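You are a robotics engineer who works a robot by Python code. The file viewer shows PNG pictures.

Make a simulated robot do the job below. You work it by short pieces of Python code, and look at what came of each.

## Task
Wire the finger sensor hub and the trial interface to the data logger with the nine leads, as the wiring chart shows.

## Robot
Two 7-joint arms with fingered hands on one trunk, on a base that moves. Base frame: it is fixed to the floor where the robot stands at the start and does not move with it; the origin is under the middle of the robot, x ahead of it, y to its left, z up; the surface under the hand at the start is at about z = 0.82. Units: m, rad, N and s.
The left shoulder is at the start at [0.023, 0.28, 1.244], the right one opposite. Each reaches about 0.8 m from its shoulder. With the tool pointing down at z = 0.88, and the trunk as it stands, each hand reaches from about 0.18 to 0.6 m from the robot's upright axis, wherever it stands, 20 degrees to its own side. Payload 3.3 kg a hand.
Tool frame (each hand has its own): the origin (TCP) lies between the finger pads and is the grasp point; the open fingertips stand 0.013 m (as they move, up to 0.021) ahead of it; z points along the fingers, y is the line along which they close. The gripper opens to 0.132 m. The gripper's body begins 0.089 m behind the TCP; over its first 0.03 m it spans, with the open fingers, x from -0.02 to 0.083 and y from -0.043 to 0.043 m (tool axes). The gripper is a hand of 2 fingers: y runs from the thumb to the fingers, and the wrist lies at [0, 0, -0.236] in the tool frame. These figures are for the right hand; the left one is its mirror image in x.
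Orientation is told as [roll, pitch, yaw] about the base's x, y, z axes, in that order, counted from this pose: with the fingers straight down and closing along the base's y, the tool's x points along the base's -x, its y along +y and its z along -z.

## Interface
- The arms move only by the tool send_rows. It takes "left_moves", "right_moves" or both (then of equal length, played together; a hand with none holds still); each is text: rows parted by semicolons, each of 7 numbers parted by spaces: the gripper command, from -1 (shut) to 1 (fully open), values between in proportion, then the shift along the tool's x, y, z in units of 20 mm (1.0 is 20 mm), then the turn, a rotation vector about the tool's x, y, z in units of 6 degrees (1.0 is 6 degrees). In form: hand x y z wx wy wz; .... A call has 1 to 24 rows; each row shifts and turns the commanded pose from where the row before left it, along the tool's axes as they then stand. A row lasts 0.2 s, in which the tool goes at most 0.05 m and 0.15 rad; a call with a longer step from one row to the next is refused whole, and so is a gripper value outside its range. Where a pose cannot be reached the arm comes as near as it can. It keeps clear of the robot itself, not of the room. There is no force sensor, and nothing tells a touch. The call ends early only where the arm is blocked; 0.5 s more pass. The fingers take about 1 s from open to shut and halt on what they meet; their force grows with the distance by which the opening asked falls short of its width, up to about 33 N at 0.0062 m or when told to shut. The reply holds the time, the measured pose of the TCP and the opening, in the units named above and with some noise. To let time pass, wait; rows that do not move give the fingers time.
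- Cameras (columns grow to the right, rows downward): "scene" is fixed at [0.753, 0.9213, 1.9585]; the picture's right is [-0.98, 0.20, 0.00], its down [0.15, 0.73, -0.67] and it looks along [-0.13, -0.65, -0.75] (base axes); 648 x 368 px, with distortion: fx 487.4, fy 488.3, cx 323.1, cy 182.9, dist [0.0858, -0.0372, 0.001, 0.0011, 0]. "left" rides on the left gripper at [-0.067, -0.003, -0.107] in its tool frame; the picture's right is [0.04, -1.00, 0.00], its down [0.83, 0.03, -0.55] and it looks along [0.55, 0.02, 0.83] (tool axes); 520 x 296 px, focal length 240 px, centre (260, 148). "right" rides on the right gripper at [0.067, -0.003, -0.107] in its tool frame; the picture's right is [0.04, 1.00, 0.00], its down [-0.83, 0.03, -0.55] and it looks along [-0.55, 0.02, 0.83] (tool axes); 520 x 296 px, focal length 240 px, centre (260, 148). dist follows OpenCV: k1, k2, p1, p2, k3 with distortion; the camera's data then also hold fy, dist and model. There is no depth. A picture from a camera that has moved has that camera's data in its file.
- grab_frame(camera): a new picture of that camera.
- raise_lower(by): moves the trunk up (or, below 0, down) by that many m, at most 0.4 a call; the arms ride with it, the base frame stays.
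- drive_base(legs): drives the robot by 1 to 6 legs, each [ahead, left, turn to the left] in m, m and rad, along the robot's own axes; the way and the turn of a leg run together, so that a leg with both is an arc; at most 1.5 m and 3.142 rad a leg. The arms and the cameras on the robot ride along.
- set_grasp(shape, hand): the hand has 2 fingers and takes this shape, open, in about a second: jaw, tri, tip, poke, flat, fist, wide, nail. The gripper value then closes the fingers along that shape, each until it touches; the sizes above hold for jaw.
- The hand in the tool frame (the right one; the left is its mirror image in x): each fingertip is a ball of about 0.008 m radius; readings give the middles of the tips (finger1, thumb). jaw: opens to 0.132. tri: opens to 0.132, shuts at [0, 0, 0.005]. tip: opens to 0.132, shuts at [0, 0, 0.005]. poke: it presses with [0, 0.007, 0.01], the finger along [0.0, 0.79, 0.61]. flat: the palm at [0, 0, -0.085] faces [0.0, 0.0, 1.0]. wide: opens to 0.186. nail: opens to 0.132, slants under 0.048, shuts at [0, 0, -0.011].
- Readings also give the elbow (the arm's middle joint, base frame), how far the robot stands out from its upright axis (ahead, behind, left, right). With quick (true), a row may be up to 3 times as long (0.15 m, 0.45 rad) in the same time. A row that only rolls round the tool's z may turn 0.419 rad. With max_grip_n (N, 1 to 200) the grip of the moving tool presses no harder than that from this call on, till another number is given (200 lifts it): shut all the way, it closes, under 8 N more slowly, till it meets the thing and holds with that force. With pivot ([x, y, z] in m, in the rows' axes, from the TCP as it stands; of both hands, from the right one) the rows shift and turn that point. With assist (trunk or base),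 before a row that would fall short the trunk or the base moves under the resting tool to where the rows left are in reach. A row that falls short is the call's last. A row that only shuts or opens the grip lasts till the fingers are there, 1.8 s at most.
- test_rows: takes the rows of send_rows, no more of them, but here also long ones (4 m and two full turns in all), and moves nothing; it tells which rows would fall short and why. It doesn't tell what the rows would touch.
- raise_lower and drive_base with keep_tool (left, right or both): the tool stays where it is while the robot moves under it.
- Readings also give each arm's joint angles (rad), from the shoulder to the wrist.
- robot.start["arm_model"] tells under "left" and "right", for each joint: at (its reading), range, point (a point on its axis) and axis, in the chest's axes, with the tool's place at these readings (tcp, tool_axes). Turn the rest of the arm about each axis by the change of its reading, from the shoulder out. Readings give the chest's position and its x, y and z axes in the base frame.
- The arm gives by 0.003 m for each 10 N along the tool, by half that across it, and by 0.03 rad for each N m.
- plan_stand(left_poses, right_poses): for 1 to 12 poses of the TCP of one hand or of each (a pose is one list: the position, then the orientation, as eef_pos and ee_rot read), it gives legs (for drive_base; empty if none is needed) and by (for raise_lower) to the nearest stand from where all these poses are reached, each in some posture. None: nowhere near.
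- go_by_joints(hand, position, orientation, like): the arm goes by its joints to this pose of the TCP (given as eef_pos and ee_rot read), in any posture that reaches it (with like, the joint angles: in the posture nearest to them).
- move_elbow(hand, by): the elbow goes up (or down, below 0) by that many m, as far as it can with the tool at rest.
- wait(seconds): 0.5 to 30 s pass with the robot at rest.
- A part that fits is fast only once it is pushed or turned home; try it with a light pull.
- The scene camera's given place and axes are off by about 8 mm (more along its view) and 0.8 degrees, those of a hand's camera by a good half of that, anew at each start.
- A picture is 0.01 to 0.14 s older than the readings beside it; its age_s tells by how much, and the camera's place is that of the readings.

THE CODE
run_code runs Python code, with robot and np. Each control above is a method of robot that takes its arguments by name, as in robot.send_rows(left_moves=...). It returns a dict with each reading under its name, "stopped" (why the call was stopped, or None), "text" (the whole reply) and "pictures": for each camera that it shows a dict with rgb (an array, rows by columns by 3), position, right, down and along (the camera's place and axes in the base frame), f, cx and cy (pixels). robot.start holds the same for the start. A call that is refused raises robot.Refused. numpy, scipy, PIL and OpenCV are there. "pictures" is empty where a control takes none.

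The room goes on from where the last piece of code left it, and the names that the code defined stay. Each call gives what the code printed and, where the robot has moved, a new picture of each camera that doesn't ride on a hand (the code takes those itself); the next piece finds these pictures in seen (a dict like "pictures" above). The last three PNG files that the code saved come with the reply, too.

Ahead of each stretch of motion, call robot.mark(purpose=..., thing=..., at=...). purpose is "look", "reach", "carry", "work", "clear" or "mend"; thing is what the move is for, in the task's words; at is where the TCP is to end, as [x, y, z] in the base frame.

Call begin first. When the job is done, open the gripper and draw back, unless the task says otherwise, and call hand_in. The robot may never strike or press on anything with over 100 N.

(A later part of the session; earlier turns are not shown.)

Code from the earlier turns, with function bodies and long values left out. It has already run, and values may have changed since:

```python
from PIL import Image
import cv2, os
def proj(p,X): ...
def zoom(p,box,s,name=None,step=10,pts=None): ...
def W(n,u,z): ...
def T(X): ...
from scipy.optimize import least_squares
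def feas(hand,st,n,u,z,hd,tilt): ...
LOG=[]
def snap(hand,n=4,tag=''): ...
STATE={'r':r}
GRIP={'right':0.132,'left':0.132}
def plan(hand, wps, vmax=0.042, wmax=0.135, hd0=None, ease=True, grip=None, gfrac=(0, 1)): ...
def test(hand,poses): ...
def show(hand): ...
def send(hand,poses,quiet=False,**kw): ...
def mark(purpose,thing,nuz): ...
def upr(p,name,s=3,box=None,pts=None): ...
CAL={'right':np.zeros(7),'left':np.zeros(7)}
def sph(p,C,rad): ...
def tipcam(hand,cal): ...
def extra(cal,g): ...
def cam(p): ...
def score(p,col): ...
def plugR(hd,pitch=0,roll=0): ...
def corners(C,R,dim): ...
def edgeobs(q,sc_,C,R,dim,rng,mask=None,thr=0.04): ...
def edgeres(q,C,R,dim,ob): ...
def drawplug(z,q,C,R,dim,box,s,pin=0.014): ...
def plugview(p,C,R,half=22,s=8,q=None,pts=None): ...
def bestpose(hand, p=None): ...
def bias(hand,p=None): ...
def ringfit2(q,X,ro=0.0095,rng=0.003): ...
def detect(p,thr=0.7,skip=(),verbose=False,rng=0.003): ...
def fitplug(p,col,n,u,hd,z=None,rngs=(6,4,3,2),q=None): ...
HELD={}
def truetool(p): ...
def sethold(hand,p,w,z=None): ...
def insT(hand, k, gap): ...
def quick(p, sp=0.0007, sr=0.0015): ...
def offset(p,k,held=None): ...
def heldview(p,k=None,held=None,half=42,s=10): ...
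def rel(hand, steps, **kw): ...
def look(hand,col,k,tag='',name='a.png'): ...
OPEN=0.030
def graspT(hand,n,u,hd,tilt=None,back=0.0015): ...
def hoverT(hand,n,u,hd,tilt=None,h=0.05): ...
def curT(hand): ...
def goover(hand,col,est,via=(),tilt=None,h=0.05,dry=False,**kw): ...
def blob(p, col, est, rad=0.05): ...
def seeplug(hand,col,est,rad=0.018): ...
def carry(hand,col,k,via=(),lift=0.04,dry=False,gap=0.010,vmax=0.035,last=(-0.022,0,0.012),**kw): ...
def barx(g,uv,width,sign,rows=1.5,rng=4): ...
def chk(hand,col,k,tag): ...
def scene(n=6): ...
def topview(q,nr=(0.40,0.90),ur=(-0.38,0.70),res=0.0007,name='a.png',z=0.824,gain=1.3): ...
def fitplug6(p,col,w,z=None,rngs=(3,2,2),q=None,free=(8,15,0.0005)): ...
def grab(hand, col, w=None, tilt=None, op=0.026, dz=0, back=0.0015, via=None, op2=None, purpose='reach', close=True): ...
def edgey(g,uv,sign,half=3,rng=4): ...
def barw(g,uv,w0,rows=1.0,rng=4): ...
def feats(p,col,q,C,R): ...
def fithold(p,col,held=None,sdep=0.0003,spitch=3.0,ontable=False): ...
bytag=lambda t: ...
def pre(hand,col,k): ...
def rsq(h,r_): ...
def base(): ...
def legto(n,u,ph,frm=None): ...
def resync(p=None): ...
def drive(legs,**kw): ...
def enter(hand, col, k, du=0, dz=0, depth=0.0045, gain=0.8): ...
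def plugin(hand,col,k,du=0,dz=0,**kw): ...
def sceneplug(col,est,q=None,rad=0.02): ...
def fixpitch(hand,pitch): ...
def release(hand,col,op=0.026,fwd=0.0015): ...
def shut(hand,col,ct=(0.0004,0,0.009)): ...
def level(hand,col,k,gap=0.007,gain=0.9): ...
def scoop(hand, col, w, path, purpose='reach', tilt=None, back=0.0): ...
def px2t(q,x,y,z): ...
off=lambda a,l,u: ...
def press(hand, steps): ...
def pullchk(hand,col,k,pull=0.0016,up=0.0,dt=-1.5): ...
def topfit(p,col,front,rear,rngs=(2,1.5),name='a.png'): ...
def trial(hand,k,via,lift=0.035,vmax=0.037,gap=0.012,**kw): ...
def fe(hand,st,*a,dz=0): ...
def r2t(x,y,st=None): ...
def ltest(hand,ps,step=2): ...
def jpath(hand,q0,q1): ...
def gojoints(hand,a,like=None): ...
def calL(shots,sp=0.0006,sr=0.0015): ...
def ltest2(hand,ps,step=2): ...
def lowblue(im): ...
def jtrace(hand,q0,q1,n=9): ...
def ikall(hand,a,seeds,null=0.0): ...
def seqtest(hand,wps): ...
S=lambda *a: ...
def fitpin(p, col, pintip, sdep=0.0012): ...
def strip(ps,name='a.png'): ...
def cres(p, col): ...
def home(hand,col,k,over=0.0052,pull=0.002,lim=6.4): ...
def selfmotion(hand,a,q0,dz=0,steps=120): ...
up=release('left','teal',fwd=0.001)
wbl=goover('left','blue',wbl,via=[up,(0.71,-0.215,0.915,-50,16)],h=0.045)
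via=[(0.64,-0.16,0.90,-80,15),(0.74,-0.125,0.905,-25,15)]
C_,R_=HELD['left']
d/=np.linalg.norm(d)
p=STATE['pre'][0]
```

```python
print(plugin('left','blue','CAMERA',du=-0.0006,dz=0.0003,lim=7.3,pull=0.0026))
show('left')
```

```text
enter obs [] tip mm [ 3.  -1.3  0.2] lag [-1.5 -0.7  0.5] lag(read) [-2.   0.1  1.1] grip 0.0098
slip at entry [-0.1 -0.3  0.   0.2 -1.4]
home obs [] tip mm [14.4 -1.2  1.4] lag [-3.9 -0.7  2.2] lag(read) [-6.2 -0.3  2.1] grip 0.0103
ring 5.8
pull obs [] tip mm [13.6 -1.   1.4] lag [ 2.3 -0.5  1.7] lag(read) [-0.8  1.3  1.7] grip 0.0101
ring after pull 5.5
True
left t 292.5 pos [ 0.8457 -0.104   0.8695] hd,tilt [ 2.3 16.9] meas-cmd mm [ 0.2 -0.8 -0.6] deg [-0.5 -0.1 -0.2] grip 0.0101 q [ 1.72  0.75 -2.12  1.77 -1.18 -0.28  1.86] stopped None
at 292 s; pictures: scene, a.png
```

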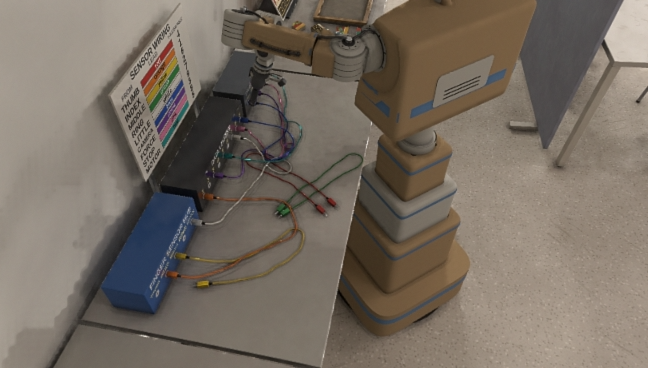

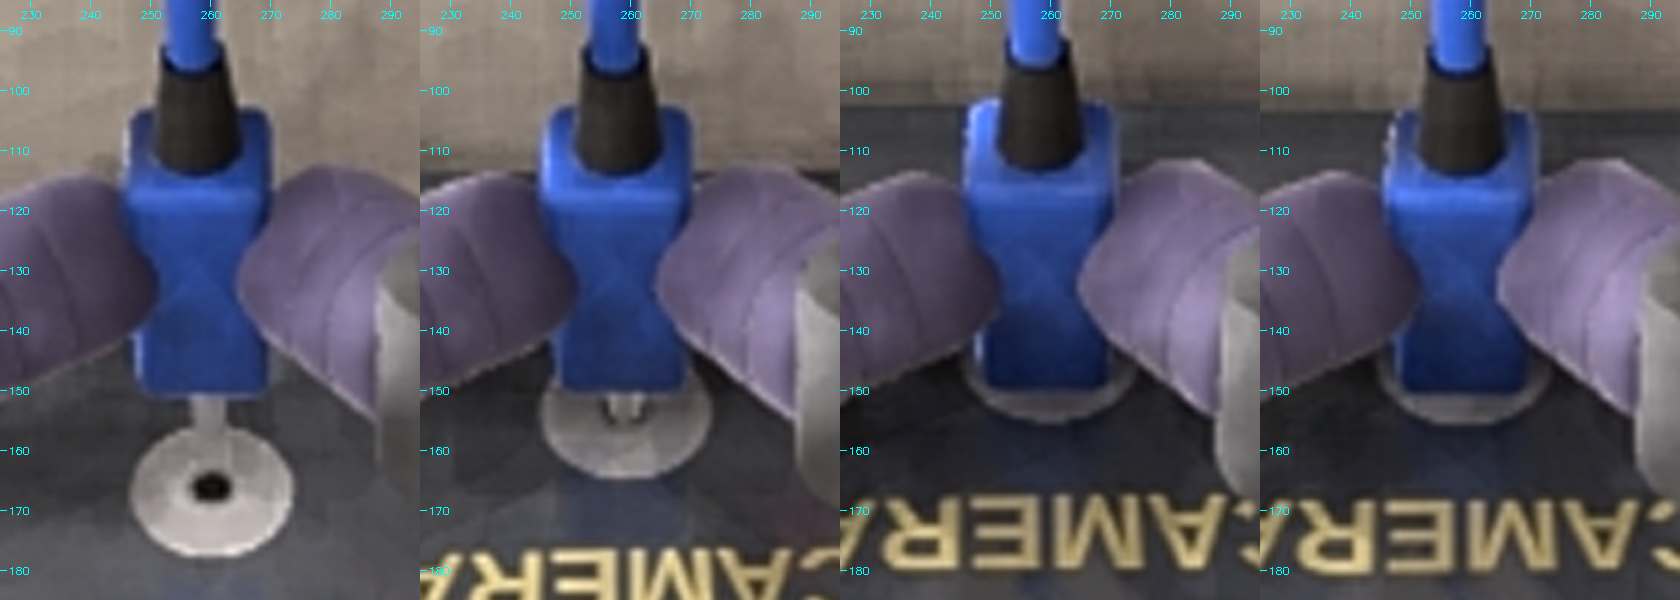

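```python
q=scene(16); topview(q,(0.42,0.84),(-0.02,0.48),0.0004,'a.png',gain=1.5)
ov=[p for p in LOG if p['tag'] in('over teal','held teal')]
Image.fromarray(np.hstack([zoom(np.clip(ov[0]['rgb']*1.6,0,255).astype(np.uint8),(0,80,180,230),5),zoom(np.clip(ov[1]['rgb']*1.6,0,255).astype(np.uint8),(0,120,150,270),5)])).save('b.png')
```

```text
at 292 s; pictures: a.png, b.png
```

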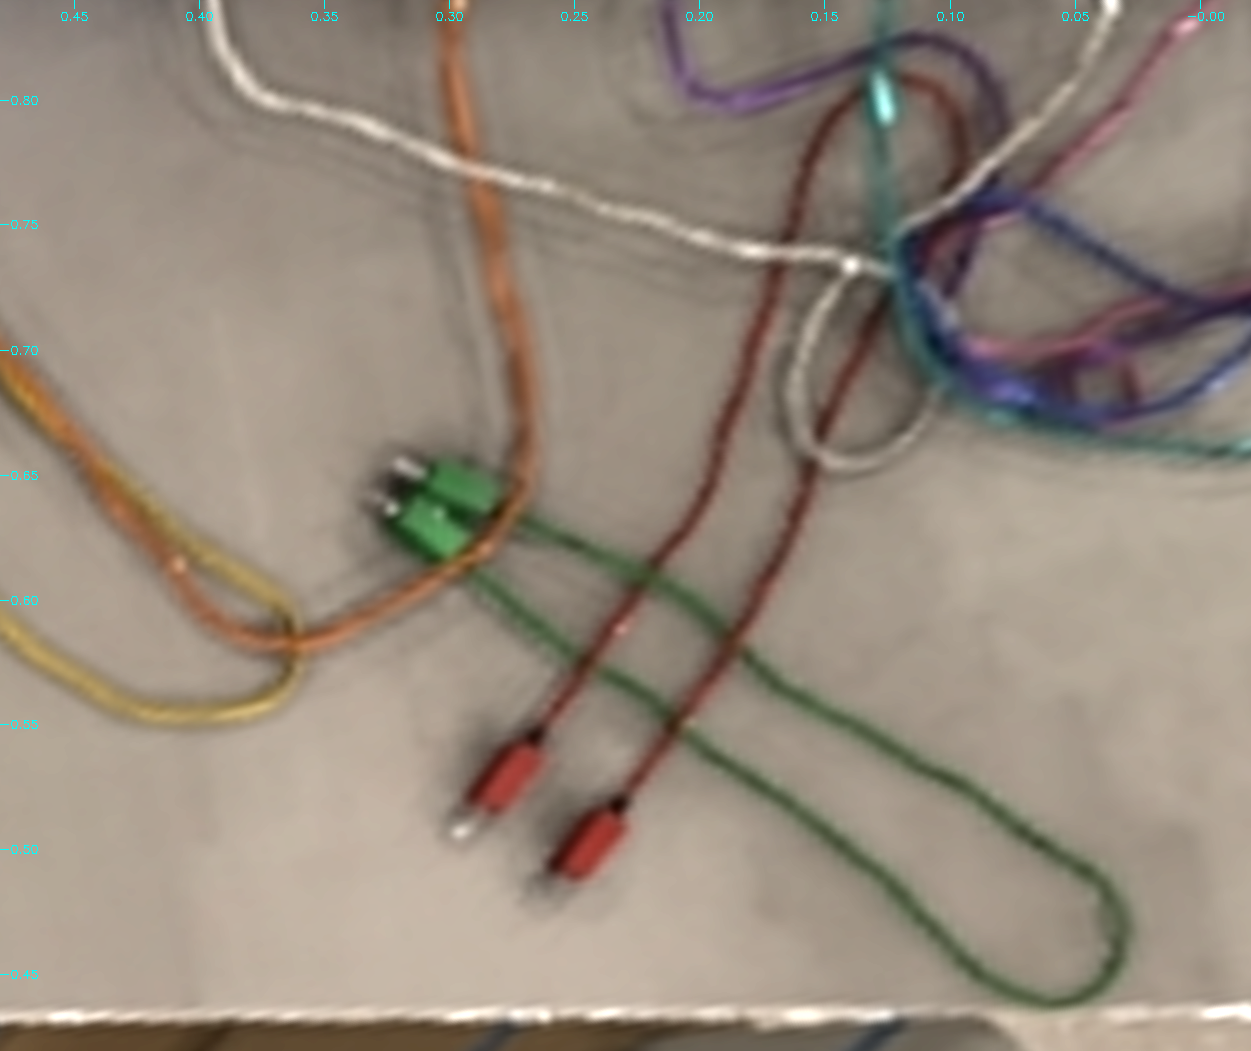

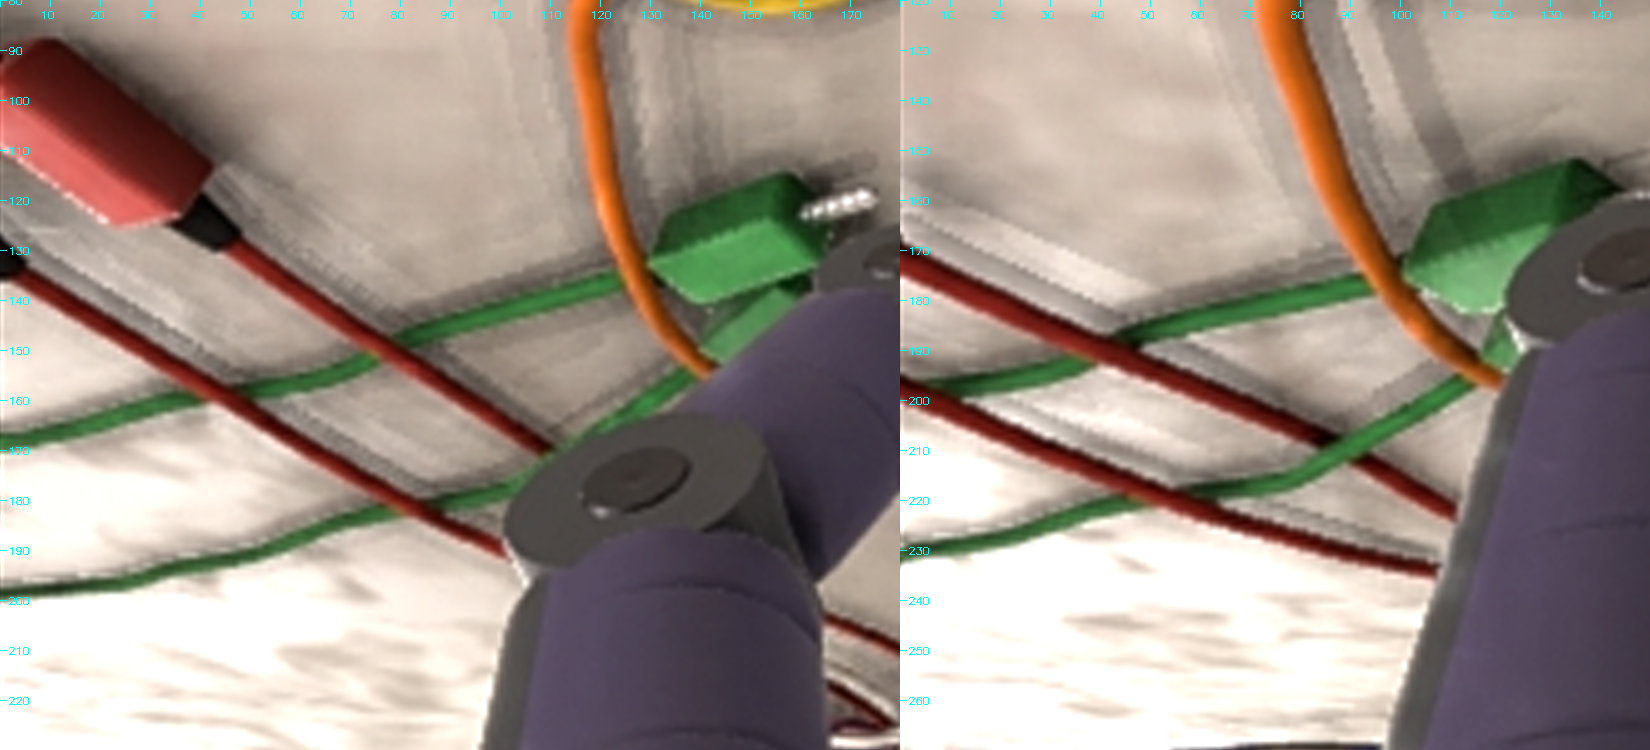

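```python
PR=dict(rb=(0.502,0.245,0.8354,137,18),ra=(0.53,0.28,0.8354,139,18),g1=(0.645,0.296,0.8354,68,18),g2=(0.627,0.306,0.8354,50,18),gh=(0.62,0.29,0.885,60,18),p2=(0.855,0.283,0.867,0,18),p4=(0.855,0.198,0.867,0,18),RG=(0.855,0.475,0.867,0,18),TH=(0.855,0.643,0.867,0,18),Y1=(0.78,0.58,0.8354,22,18),p6=(0.855,0.114,0.867,0,18))
for st in [(0.275,0.33,36,0),(0.275,0.33,36,0.06),(0.275,0.36,40,0.06),(0.275,0.385,49,0.06),(0.275,0.385,49,0.1),(0.275,0.385,40,0.05),(0.275,0.39,33,0.04),(0.275,0.39,33,0.0),(0.275,0.33,25,0.0),(0.275,0.33,25,0.04),(0.275,0.41,55,0),(0.275,0.41,55,0.06)]:
    print(st,' '.join('%s %5.2f'%(k,feas('right',st,*a)[0]) for k,a in PR.items()))
```

```text
(0.275, 0.33, 36, 0) rb -0.02 ra  0.09 g1  0.16 g2  0.12 gh -0.04 p2  0.34 p4  0.34 RG  0.11 TH -0.25 Y1 -0.07 p6  0.38
(0.275, 0.33, 36, 0.06) rb  0.19 ra  0.30 g1  0.36 g2  0.33 gh  0.11 p2  0.43 p4  0.48 RG  0.11 TH -0.22 Y1 -0.11 p6  0.60
(0.275, 0.36, 40, 0.06) rb  0.13 ra  0.21 g1  0.26 g2  0.22 gh  0.01 p2  0.44 p4  0.54 RG  0.33 TH -0.14 Y1  0.08 p6  0.67
(0.275, 0.385, 49, 0.06) rb  0.09 ra  0.12 g1  0.17 g2  0.12 gh -0.04 p2  0.50 p4  0.54 RG  0.37 TH  0.09 Y1  0.41 p6  0.59
(0.275, 0.385, 49, 0.1) rb  0.25 ra  0.28 g1  0.32 g2  0.28 gh  0.08 p2  0.65 p4  0.66 RG  0.43 TH -0.03 Y1  0.41 p6  0.71
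(0.275, 0.385, 40, 0.05) rb  0.08 ra  0.14 g1  0.20 g2  0.15 gh -0.02 p2  0.43 p4  0.54 RG  0.36 TH -0.10 Y1  0.19 p6  0.66
(0.275, 0.39, 33, 0.04) rb  0.09 ra  0.18 g1  0.25 g2  0.19 gh -0.00 p2  0.42 p4  0.48 RG  0.25 TH -0.24 Y1  0.01 p6  0.60
(0.275, 0.39, 33, 0.0) rb -0.03 ra  0.03 g1  0.12 g2  0.04 gh -0.07 p2  0.36 p4  0.37 RG  0.26 TH -0.21 Y1  0.02 p6  0.44
(0.275, 0.33, 25, 0.0) rb  0.11 ra  0.27 g1  0.36 g2  0.30 gh  0.12 p2  0.37 p4  0.39 RG -0.11 TH -0.31 Y1 -0.31 p6  0.41
(0.275, 0.33, 25, 0.04) rb  0.25 ra  0.40 g1  0.48 g2  0.43 gh  0.23 p2  0.41 p4  0.45 RG -0.14 TH -0.36 Y1 -0.25 p6  0.50
(0.275, 0.41, 55, 0) rb -0.06 ra -0.07 g1 -0.03 g2 -0.08 gh -0.19 p2  0.34 p4  0.36 RG  0.27 TH  0.28 Y1  0.35 p6  0.47
(0.275, 0.41, 55, 0.06) rb  0.12 ra  0.11 g1  0.15 g2  0.09 gh -0.05 p2  0.48 p4  0.49 RG  0.36 TH  0.34 Y1  0.42 p6  0.61
at 292 s; pictures: none, as the robot has not moved
```

```python
b=base(); print(b)
def rb(x,y,z): return W(*r2t(x,y),z)
z=zoom(np.clip(q['rgb']*1.5,0,255).astype(np.uint8),(330,100,490,350),5,None)
def drawsq(hx0,hx1,hy,zz,c):
    P_=proj(q,[rb(hx1,hy,zz),rb(hx1,-hy,zz),rb(hx0,-hy,zz),rb(hx0,hy,zz)]); P_=((P_-[330,100])*5).round().astype(np.int32); cv2.polylines(z,[P_],True,c,1)
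for zz,h_,c in [(0.92,0.085,(0,255,0)),(0.72,0.11,(255,0,255)),(0.52,0.135,(0,255,255))]: drawsq(-h_,h_,h_,zz,c)
Image.fromarray(z).save('a.png')
for st in [(0.275,0.41,55,0.11),(0.275,0.40,53,0.10),(0.26,0.41,55,0.09),(0.275,0.40,52,0.08),(0.25,0.42,55,0.07)]:
    print(st,' '.join('%s %5.2f'%(k,feas('right',st,*a)[0]) for k,a in PR.items()))
```

```text
[  0.275   -0.0583 -47.0425]
(0.275, 0.41, 55, 0.11) rb  0.32 ra  0.31 g1  0.35 g2  0.31 gh  0.11 p2  0.63 p4  0.64 RG  0.47 TH  0.31 Y1  0.53 p6  0.71
(0.275, 0.4, 53, 0.1) rb  0.26 ra  0.26 g1  0.31 g2  0.26 gh  0.07 p2  0.63 p4  0.62 RG  0.44 TH  0.23 Y1  0.50 p6  0.71
(0.26, 0.41, 55, 0.09) rb  0.24 ra  0.24 g1  0.29 g2  0.23 gh  0.05 p2  0.62 p4  0.63 RG  0.45 TH  0.33 Y1  0.51 p6  0.70
(0.275, 0.4, 52, 0.08) rb  0.18 ra  0.19 g1  0.23 g2  0.18 gh -0.01 p2  0.59 p4  0.57 RG  0.40 TH  0.22 Y1  0.46 p6  0.65
(0.25, 0.42, 55, 0.07) rb  0.19 ra  0.18 g1  0.24 g2  0.17 gh -0.00 p2  0.60 p4  0.62 RG  0.42 TH  0.34 Y1  0.48 p6  0.69
at 292 s; pictures: a.png
```

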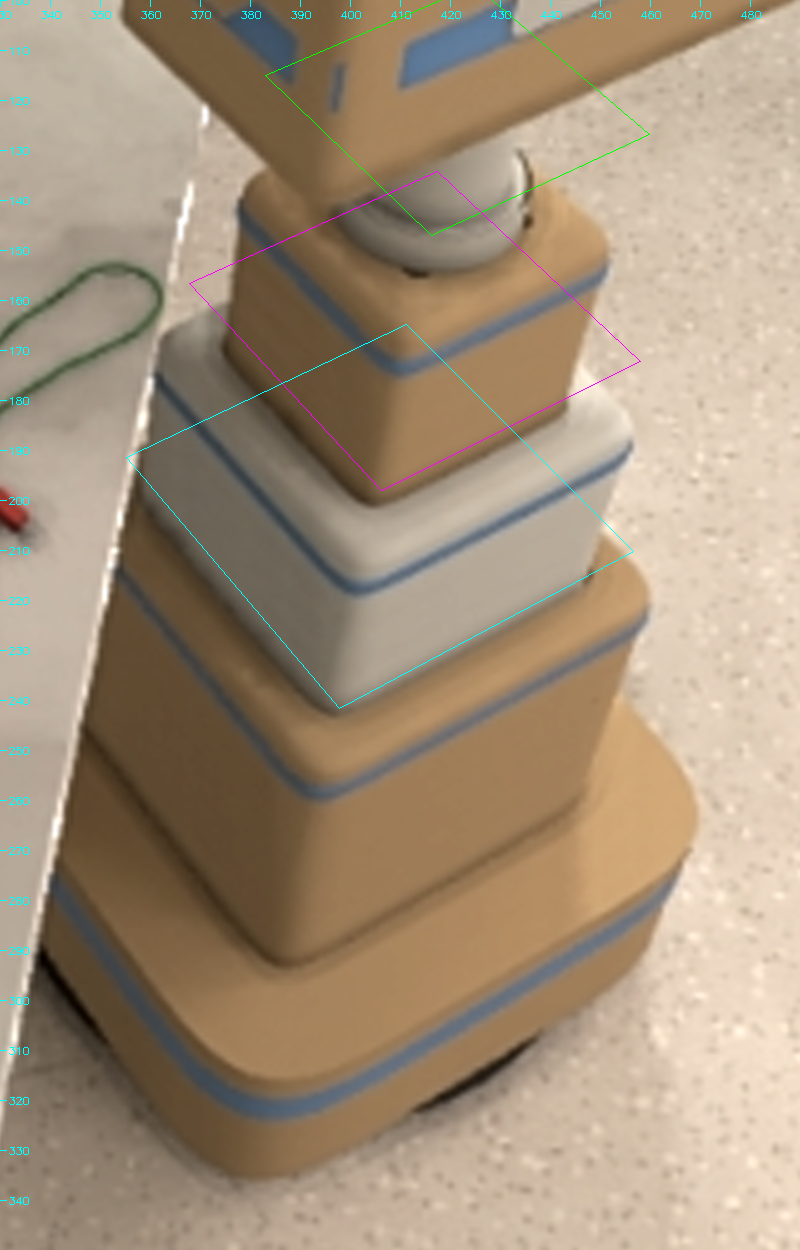

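```python
for nm,P_ in dict(top=[(377.5,142),(410,174),(451.5,153)],grey=[(360,172),(401,218.5),(456.3,189)]).items():
    s=least_squares(lambda v:np.r_[(proj(q,[rb(v[0]+v[3],v[1],v[2]),rb(-v[0]+v[3],v[1],v[2]),rb(-v[0]+v[3],-v[1],v[2])])-np.array(P_)).ravel(),v[3]/0.005],[0.1,0.1,0.7,0]); print(nm,s.x.round(3),s.fun.round(1))
```

```text
top [0.086 0.088 0.798 0.004] [ 0.7 -0.2 -0.5 -0.1  0.5  0.5  0.8]
grey [0.123 0.123 0.629 0.005] [ 0.4  0.3 -0.  -0.4  0.7  0.4  1.1]
at 292 s; pictures: none, as the robot has not moved
```

```python
up=release('left','blue',fwd=0.0008)
ps=plan('left',[up,up+[-0.035,0,0.025,0,-3]]); send('left',ps)
p=snap('left',5,'after blue'); upr(p,'b.png',2)
mark('reach','red lead',graspT('right',0.502,0.245,137))
r=robot.raise_lower(by=0.10); STATE['r']=r; resync(); print(r['stopped'],r['chest position']); show('left'); show('right')
R3=(0.265,0.41,55); pts=[tuple(base()),(0.245,0.10,-13),(0.245,0.255,21),R3]
legs=[legto(*pts[i+1],frm=pts[i]) for i in range(3)]; print(np.round(legs,3))
drive(legs); show('right'); show('left')
```

```text
left t 294.5 pos [ 0.8026 -0.1039  0.9204] hd,tilt [ 2.4 14. ] meas-cmd mm [ 0.1 -0.7 -2.7] deg [-0.2 -0.2 -0.1] grip 0.0276 q [ 1.85  0.76 -2.07  1.97 -1.32 -0.17  2.04] stopped None
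None [0.2335, -0.1665, 1.3417]
left t 296.2 pos [ 0.8013 -0.105   1.0208] hd,tilt [ 2.5 13.9] meas-cmd mm [0. 0. 0.] deg [0. 0. 0.] grip 0.0276 q [ 1.7   0.79 -1.85  1.94 -1.46 -0.21  2.01] stopped None
right t 296.2 pos [ 0.2509 -0.5616  1.1478] hd,tilt [-53.3   4.9] meas-cmd mm [0. 0. 0.] deg [0. 0. 0.] grip 0.0288 q [ 2.26  0.96 -2.02  2.09 -1.46  0.31  1.18] stopped None
[[-0.107  0.124  0.594]
 [ 0.011  0.157  0.593]
 [ 0.113  0.111  0.593]]
base [ 0.2688  0.4068 54.7721] stopped None chest z 1.3428
right t 301.9 pos [0.762  0.481  1.1486] hd,tilt [48.2  4.9] meas-cmd mm [0. 0. 0.] deg [0. 0. 0.] grip 0.0288 q [ 2.26  0.96 -2.02  2.09 -1.46  0.31  1.18] stopped None
left t 301.9 pos [0.2032 0.9323 1.0227] hd,tilt [104.1  13.9] meas-cmd mm [0. 0. 0.] deg [0. 0. 0.] grip 0.0276 q [ 1.7   0.8  -1.85  1.94 -1.46 -0.21  2.  ] stopped None
at 302 s; pictures: scene, b.png
```

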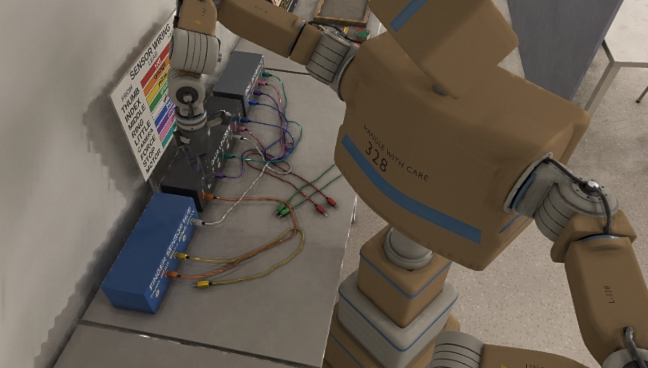

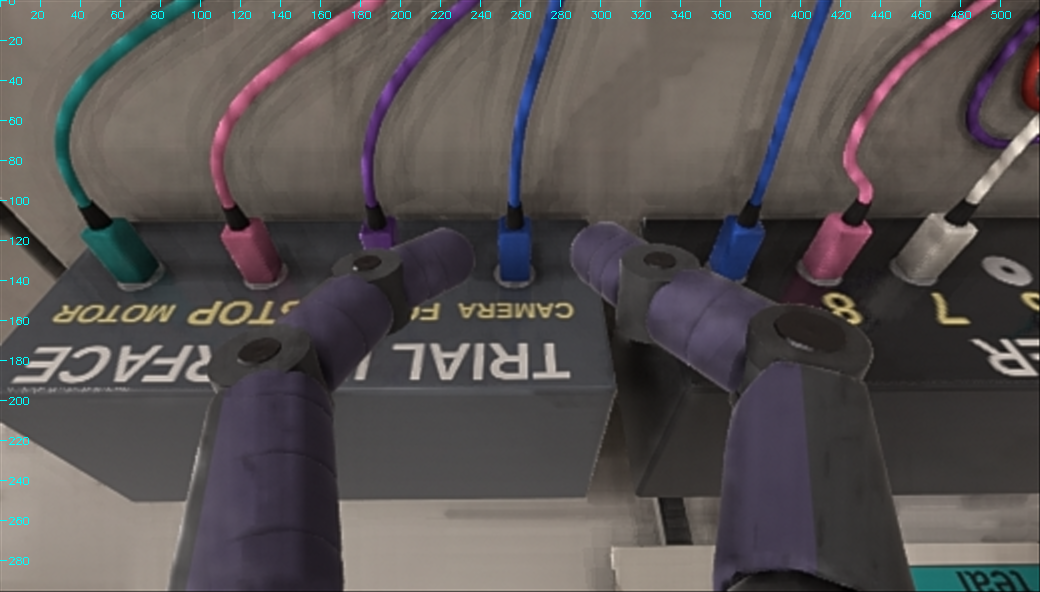

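```python
q=scene(10); wr=sceneplug('red',(0.502,0.245,137),q,0.012); wra=sceneplug('red',(0.53,0.28,139),q,0.012)
GRIP['right']=OPEN
for via in ([(0.72,0.40,0.97,75,8),(0.62,0.29,0.895,110,14)],[(0.74,0.36,0.97,75,8),(0.63,0.24,0.885,110,16)],[(0.70,0.42,0.95,80,5),(0.60,0.32,0.875,115,10)]):
    for h_ in (0.045,0.03):
        ps=plan('right',via+[hoverT('right',*wr,None,h_),graspT('right',*wr)]); print(h_,len(ps),test('right',ps)[:230].split('\n')[0])
```

```text
scene red [  0.501   0.252 140.   ] [  0.504    0.2466 141.6515] 0.2
scene red [  0.527   0.285 139.   ] [  0.5306   0.2795 142.722 ] 0.17
0.045 16 every row is in reach
0.03 16 every row is in reach
0.045 17 every row is in reach
0.03 16 every row is in reach
0.045 16 every row is in reach
0.03 16 every row is in reach
at 302 s; pictures: scene
```

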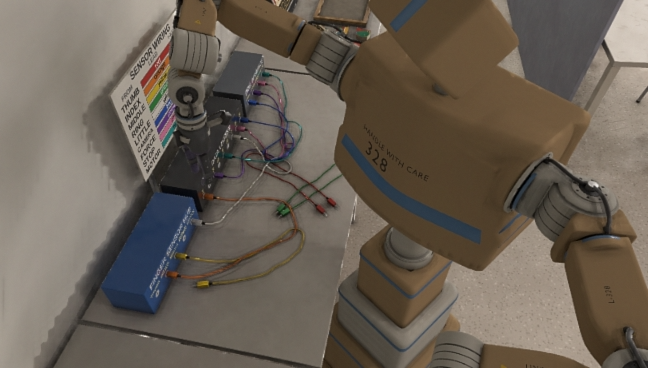

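```python
wr=goover('right','red',wr,via=[(0.72,0.39,0.96,75,8),(0.62,0.28,0.89,110,14)],h=0.04)
```

```text
right t 305.5 pos [0.5134 0.2393 0.8762] hd,tilt [141.7  18.1] meas-cmd mm [-0.6  1.3  0.8] deg [0.1 0.  0. ] grip 0.0288 q [ 0.37  1.45 -2.13  2.4   0.26 -0.6  -1.67] stopped None
plug [  0.5001   0.2448 142.4382] n 62 rms 0.24 moved [-3.8 -1.8  0.8] obs []
at 306 s; pictures: scene, a.png
```

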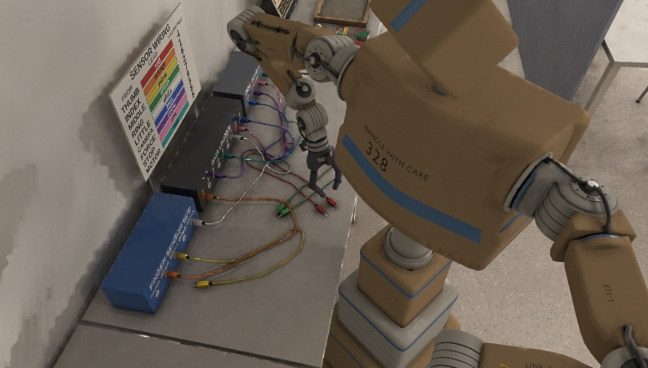

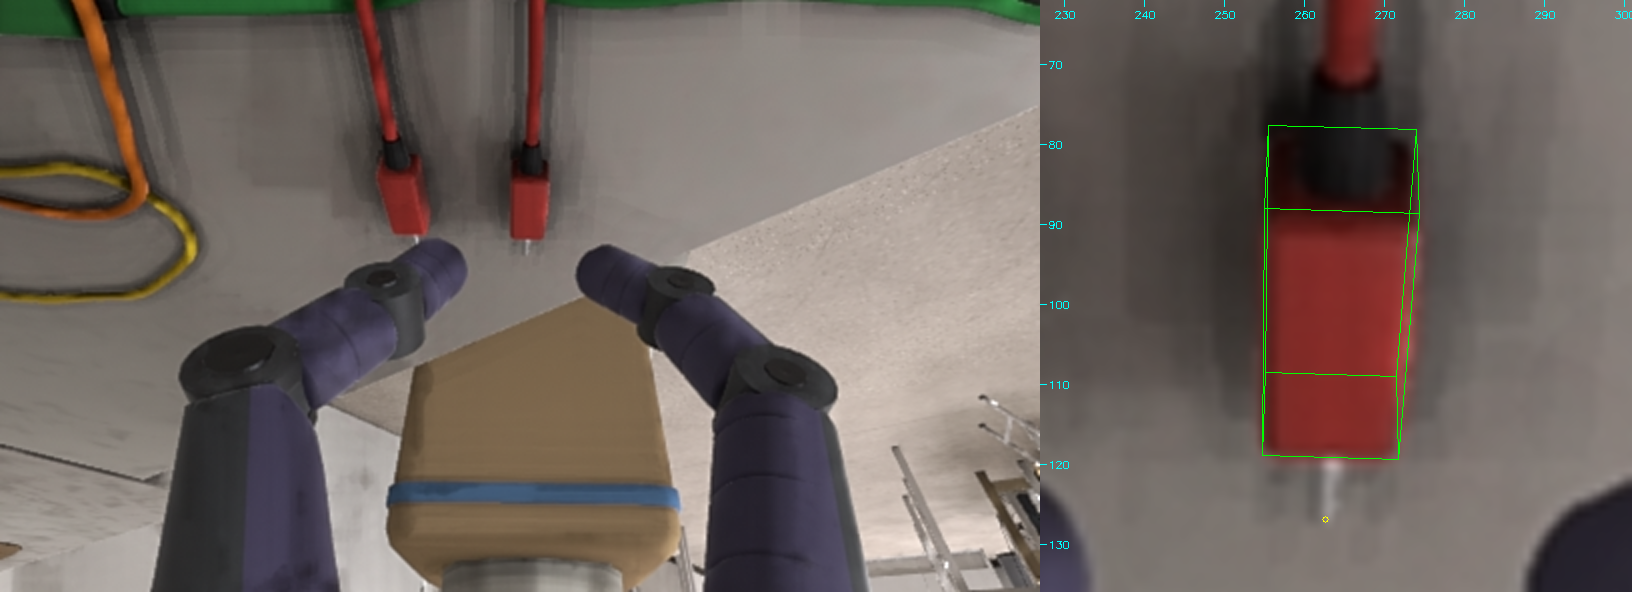

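```python
grab('right','red',wr+[-0.0002,0.0002,0],op=0.024)
via=[(0.585,0.225,0.885,110,16),(0.70,0.205,0.915,55,16),(0.775,0.198,0.905,12,17)]
carry('right','red','4',via=via,lift=0.022,gap=0.012,dry=True)
```

```text
bias [-3.1  1.2  0.6]
down: high by mm 0.1 [[-0.0001, 0.0196, 0.0053], [-0.0001, -0.0196, 0.0041]]
held Ct [-2.1 -0.1  9. ] yaw 0.6 pitch -0.3 tool z 0.8357 obs [] grip 0.0124 [[0.0001, 0.0138, 0.0054], [0.0001, -0.0151, 0.0049]] {'boot': [260.7, 7.9, 13.7], 'back': [260.8, 8.4, 23.7], 'front': [259.4, 15.7, 20.5], 'yf': [157.3, 18.0], 'yb': [123.1, 17.0]} [ 0.14 -0.15  0.01  0.   -0.  ]
22 every row is in reach
right fingertips at the last pose, as now bent (base frame): [[0.845, -0.118, 0.863], [0.834, -0.145, 0.863]]
at 308 s; pictures: scene, a.png
```

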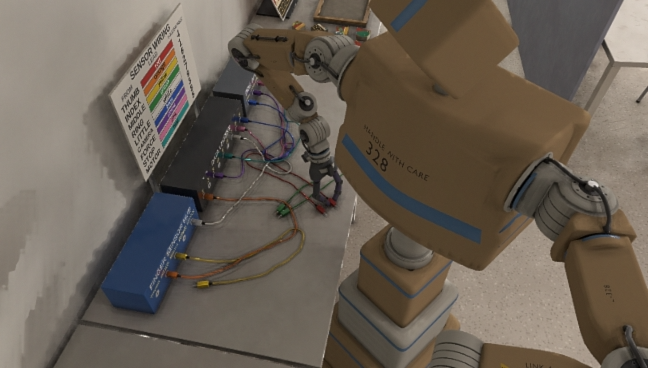

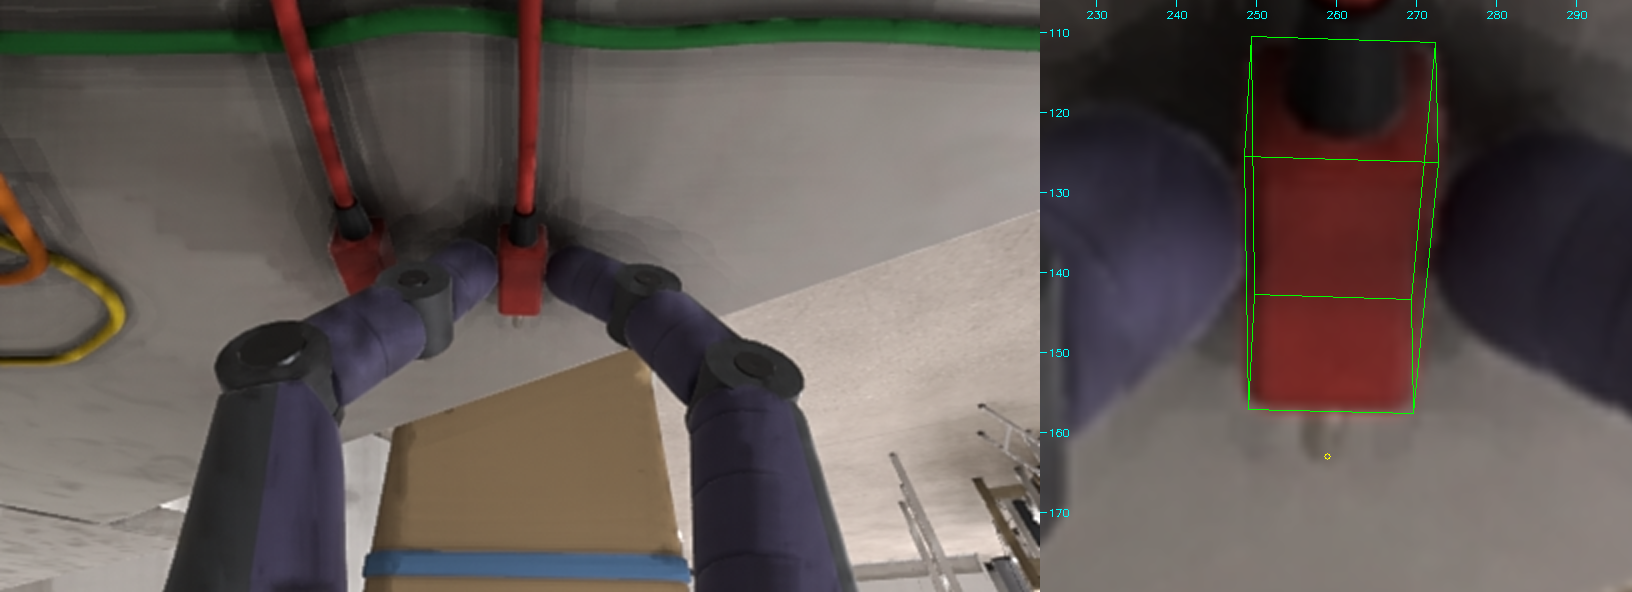

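```python
p=snap('right',4,'held2 red'); upr(p,'a.png',8,(215,95,305,175)); print(STATE['r']['text'][:700])
```

```text
clock: 307.7
left_eef_pos: [0.5423, 0.7822, 1.0225]
left_ee_rot: [0.002, 0.243, -1.715]
left_grip_width: 0.0276
left_shape: jaw
left_fingertips: [[-0.0011, 0.0209, 0.0055], [0.0004, -0.0208, 0.004]]
left_joint angles: [1.705, 0.794, -1.848, 1.934, -1.464, -0.204, 2.0]
left_elbow: [0.3551, 0.799, 1.3625]
right_eef_pos: [0.5598, 0.0317, 0.8356]
right_ee_rot: [0.002, -0.317, 2.089]
right_grip_width: 0.0124
right_shape: jaw
right_fingertips: [[0.0001, 0.0138, 0.0054], [0.0001, -0.0151, 0.0049]]
right_joint angles: [0.344, 1.306, -2.117, 2.246, 0.288, -0.59, -1.62]
right_elbow: [0.7344, -0.173, 1.2441]
right joints allow a turn about the tool's z of: [4.538, -1.396]
trunk travel left (down, up):
at 308 s; pictures: a.png
```

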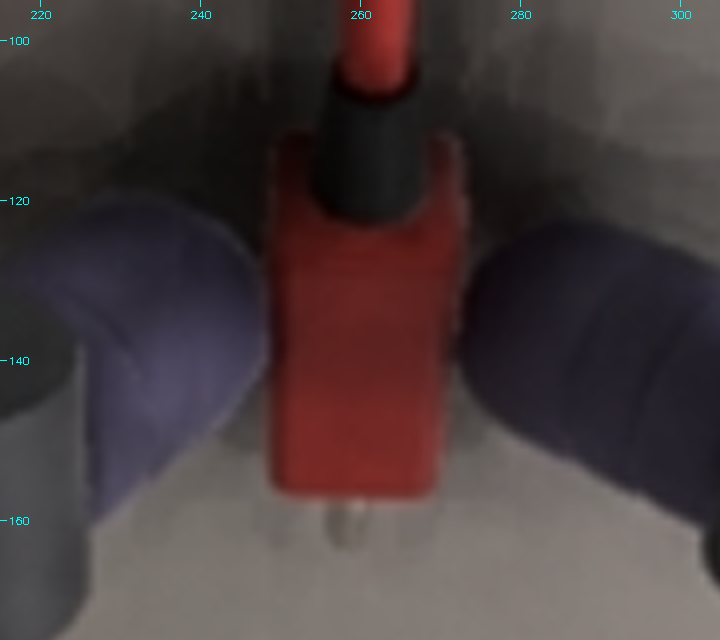

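```python
shut('right','red')
```

```text
held Ct [-1.6 -0.1  7.2] yaw 0.3 pitch -1.2 tool z 0.8342 obs [] grip 0.0112 [[-0.0002, 0.0107, 0.0048], [0.0002, -0.0107, 0.0043]] {'boot': [260.8, 9.3, 13.2], 'back': [261.0, 8.8, 24.0], 'front': [259.3, 13.7, 20.8], 'yf': [158.3, 15.8], 'yb': [124.2, 20.1]} [ 0.17 -0.18  0.01  0.   -0.  ]
at 309 s; pictures: scene, a.png
```

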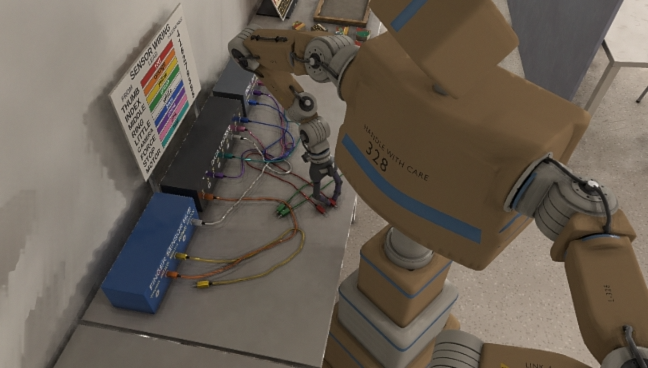

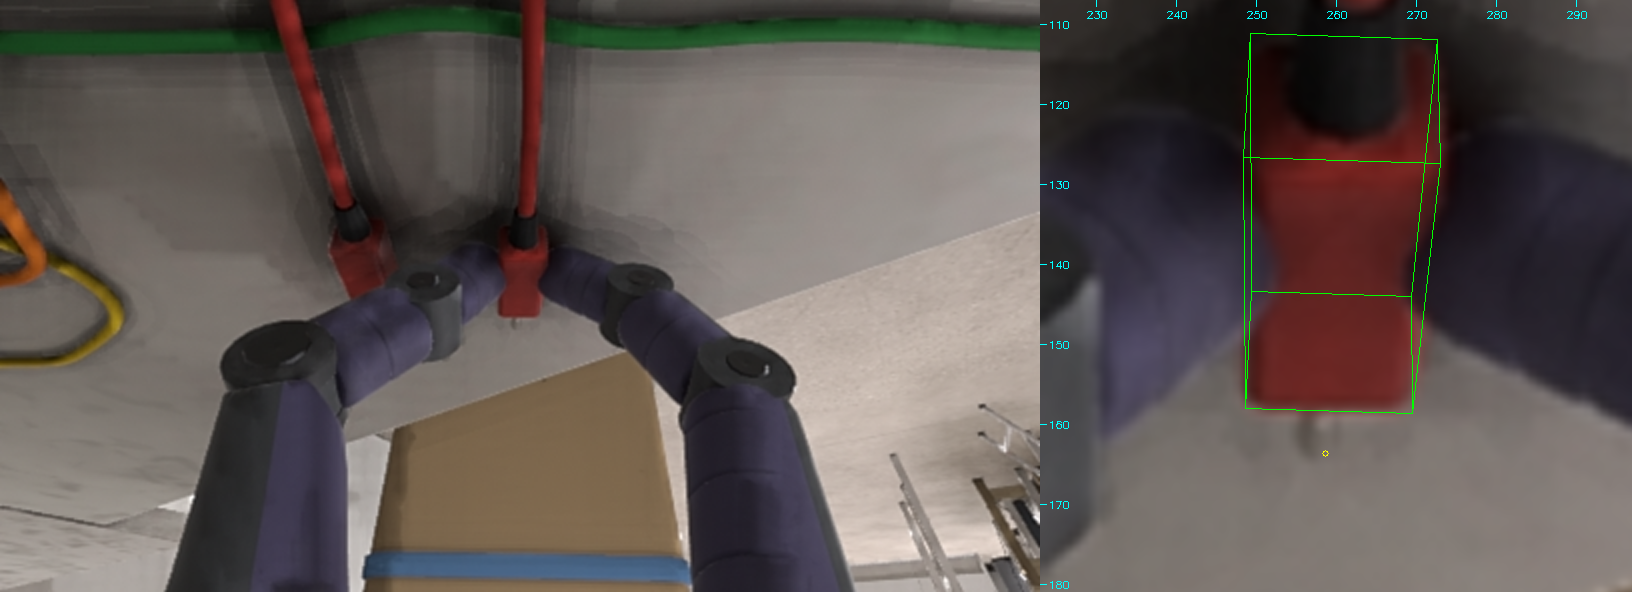

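```python
def deeper(hand,mm):
    C_,R_=HELD[hand]; d=C_-tipcam(hand,CAL[hand])['position']; d/=np.linalg.norm(d); HELD[hand]=(C_+d*mm/1000,R_)
deeper('right',1.1); print(HELD['right'][0])
carry('right','red','4',via=via,lift=0.022,gap=0.012)
topview(scene(4),name='b.png');
```

```text
[-0.0021 -0.0001  0.0081]
right t 313.5 pos [0.8242 0.1983 0.8654] hd,tilt [-0.  19.1] meas-cmd mm [-0.9  1.4 -1.4] deg [0.  0.1 0.1] grip 0.0109 q [ 0.5   1.65 -1.69  1.98 -0.21 -0.6   0.99] stopped None
obs ['4'] res 0.01 slip [-0.5 -0.1 -0.  -0.6  1.6] tip mm [-9.  -1.7 -1.3] ang [-0.5  1.5] bias [-0.2  0.2 -1.5] dp [ 0.  -0.5  0.3 -0.  -0.1 -0.1]
{'boot': [260.6, 13.7, 13.4], 'back': [260.0, 17.1, 24.2], 'front': [258.3, 9.8, 21.2], 'yf': [158.7, 10.3], 'yb': [123.8, 18.1]} [-0.2   0.21 -0.01 -0.02  0.02] [[-0.0002, 0.0107, 0.0048], [0.0003, -0.0115, 0.0041]]
at 314 s; pictures: scene, a.png, b.png
```

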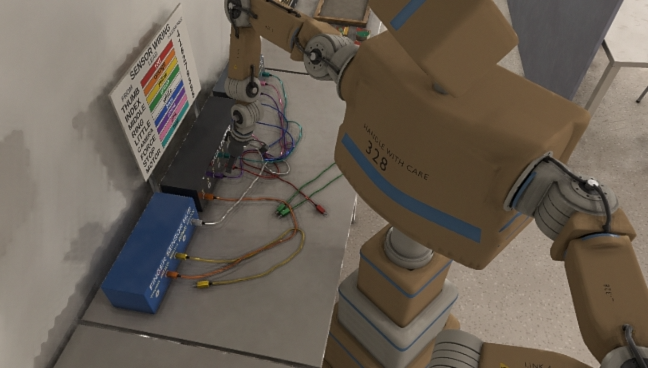

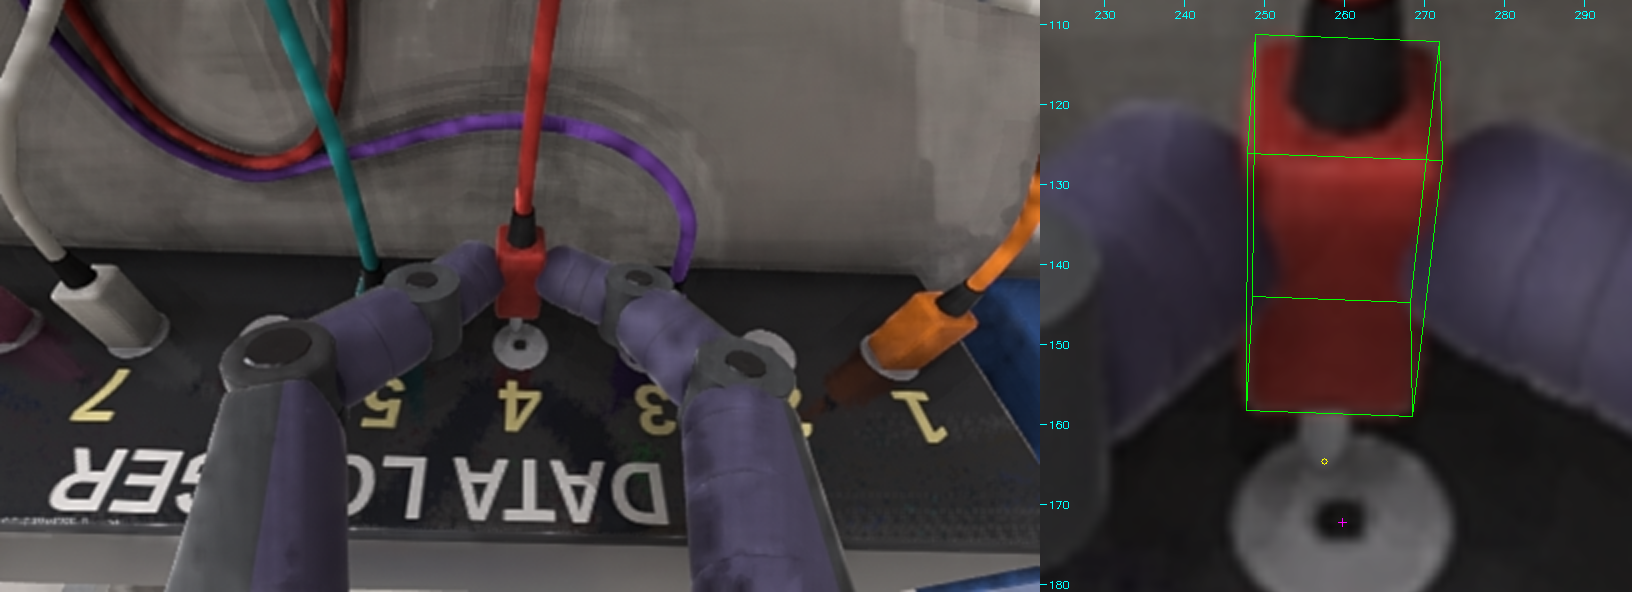

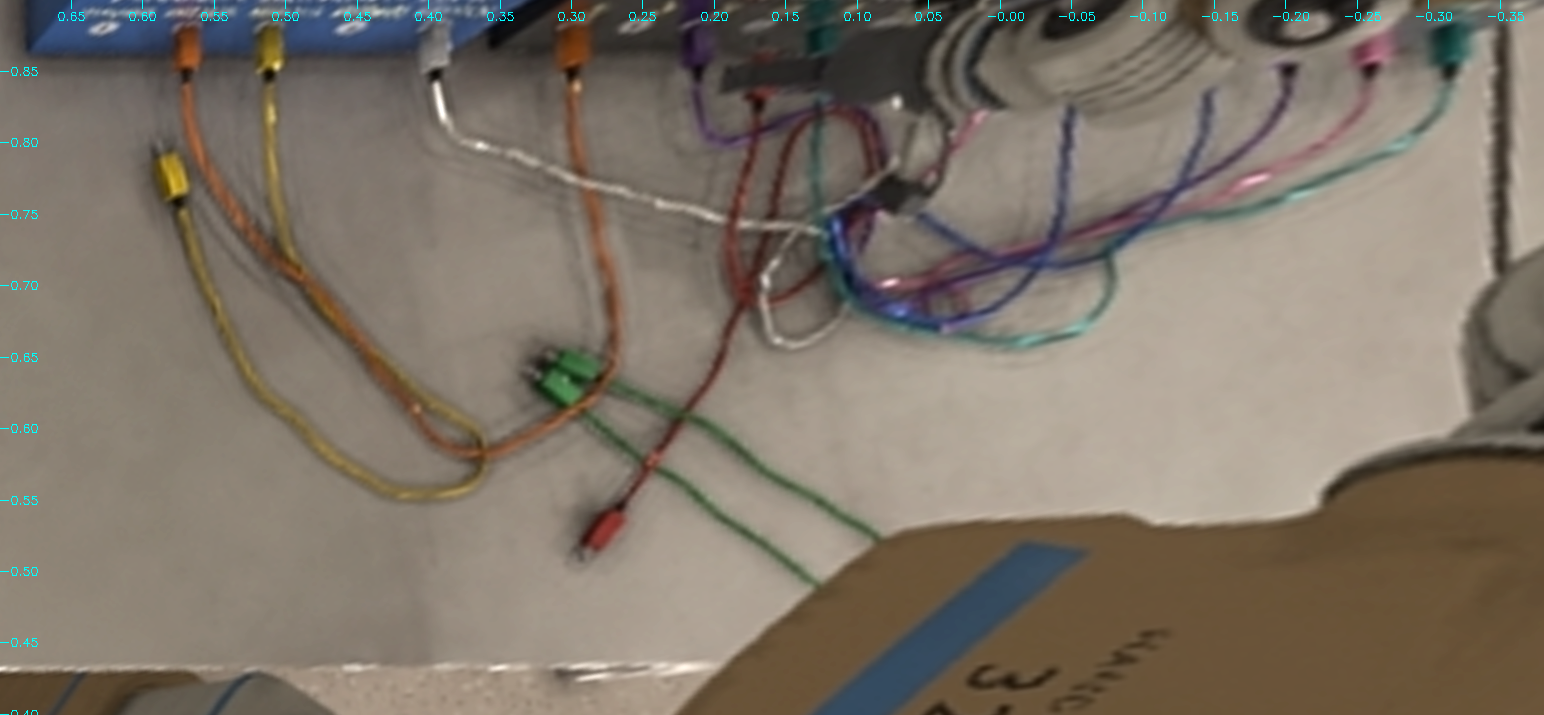

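```python
print(plugin('right','red','4',du=0.0,dz=0.0003,lim=6.4,pull=0.0022))
q=scene(16); topview(q,(0.55,0.70),(0.22,0.40),0.0002,'b.png',gain=1.5);
```

```text
enter obs ['2', '6'] tip mm [3.3 0.2 0.6] lag [-1.2  0.5  0.8] lag(read) [-1.1  0.4  1.7] grip 0.0107
slip at entry [-0.1  0.4  0.  -0.2 -0.9]
home obs ['2', '6'] tip mm [12.9  0.5 -0.4] lag [-5.5  0.3  0.3] lag(read) [-6.2  0.1 -0.5] grip 0.0109
ring 6.4
home obs ['2', '6'] tip mm [13.4  0.4  0.4] lag [-7.   0.1  1.5] lag(read) [-7.7 -0.2  0.6] grip 0.0109
ring 5.6
pull obs ['2', '6'] tip mm [12.5  0.6 -0.1] lag [1.8 0.3 0.4] lag(read) [2.1 1.5 2.1] grip 0.0108
ring after pull 5.5
True
at 317 s; pictures: scene, a.png, b.png
```

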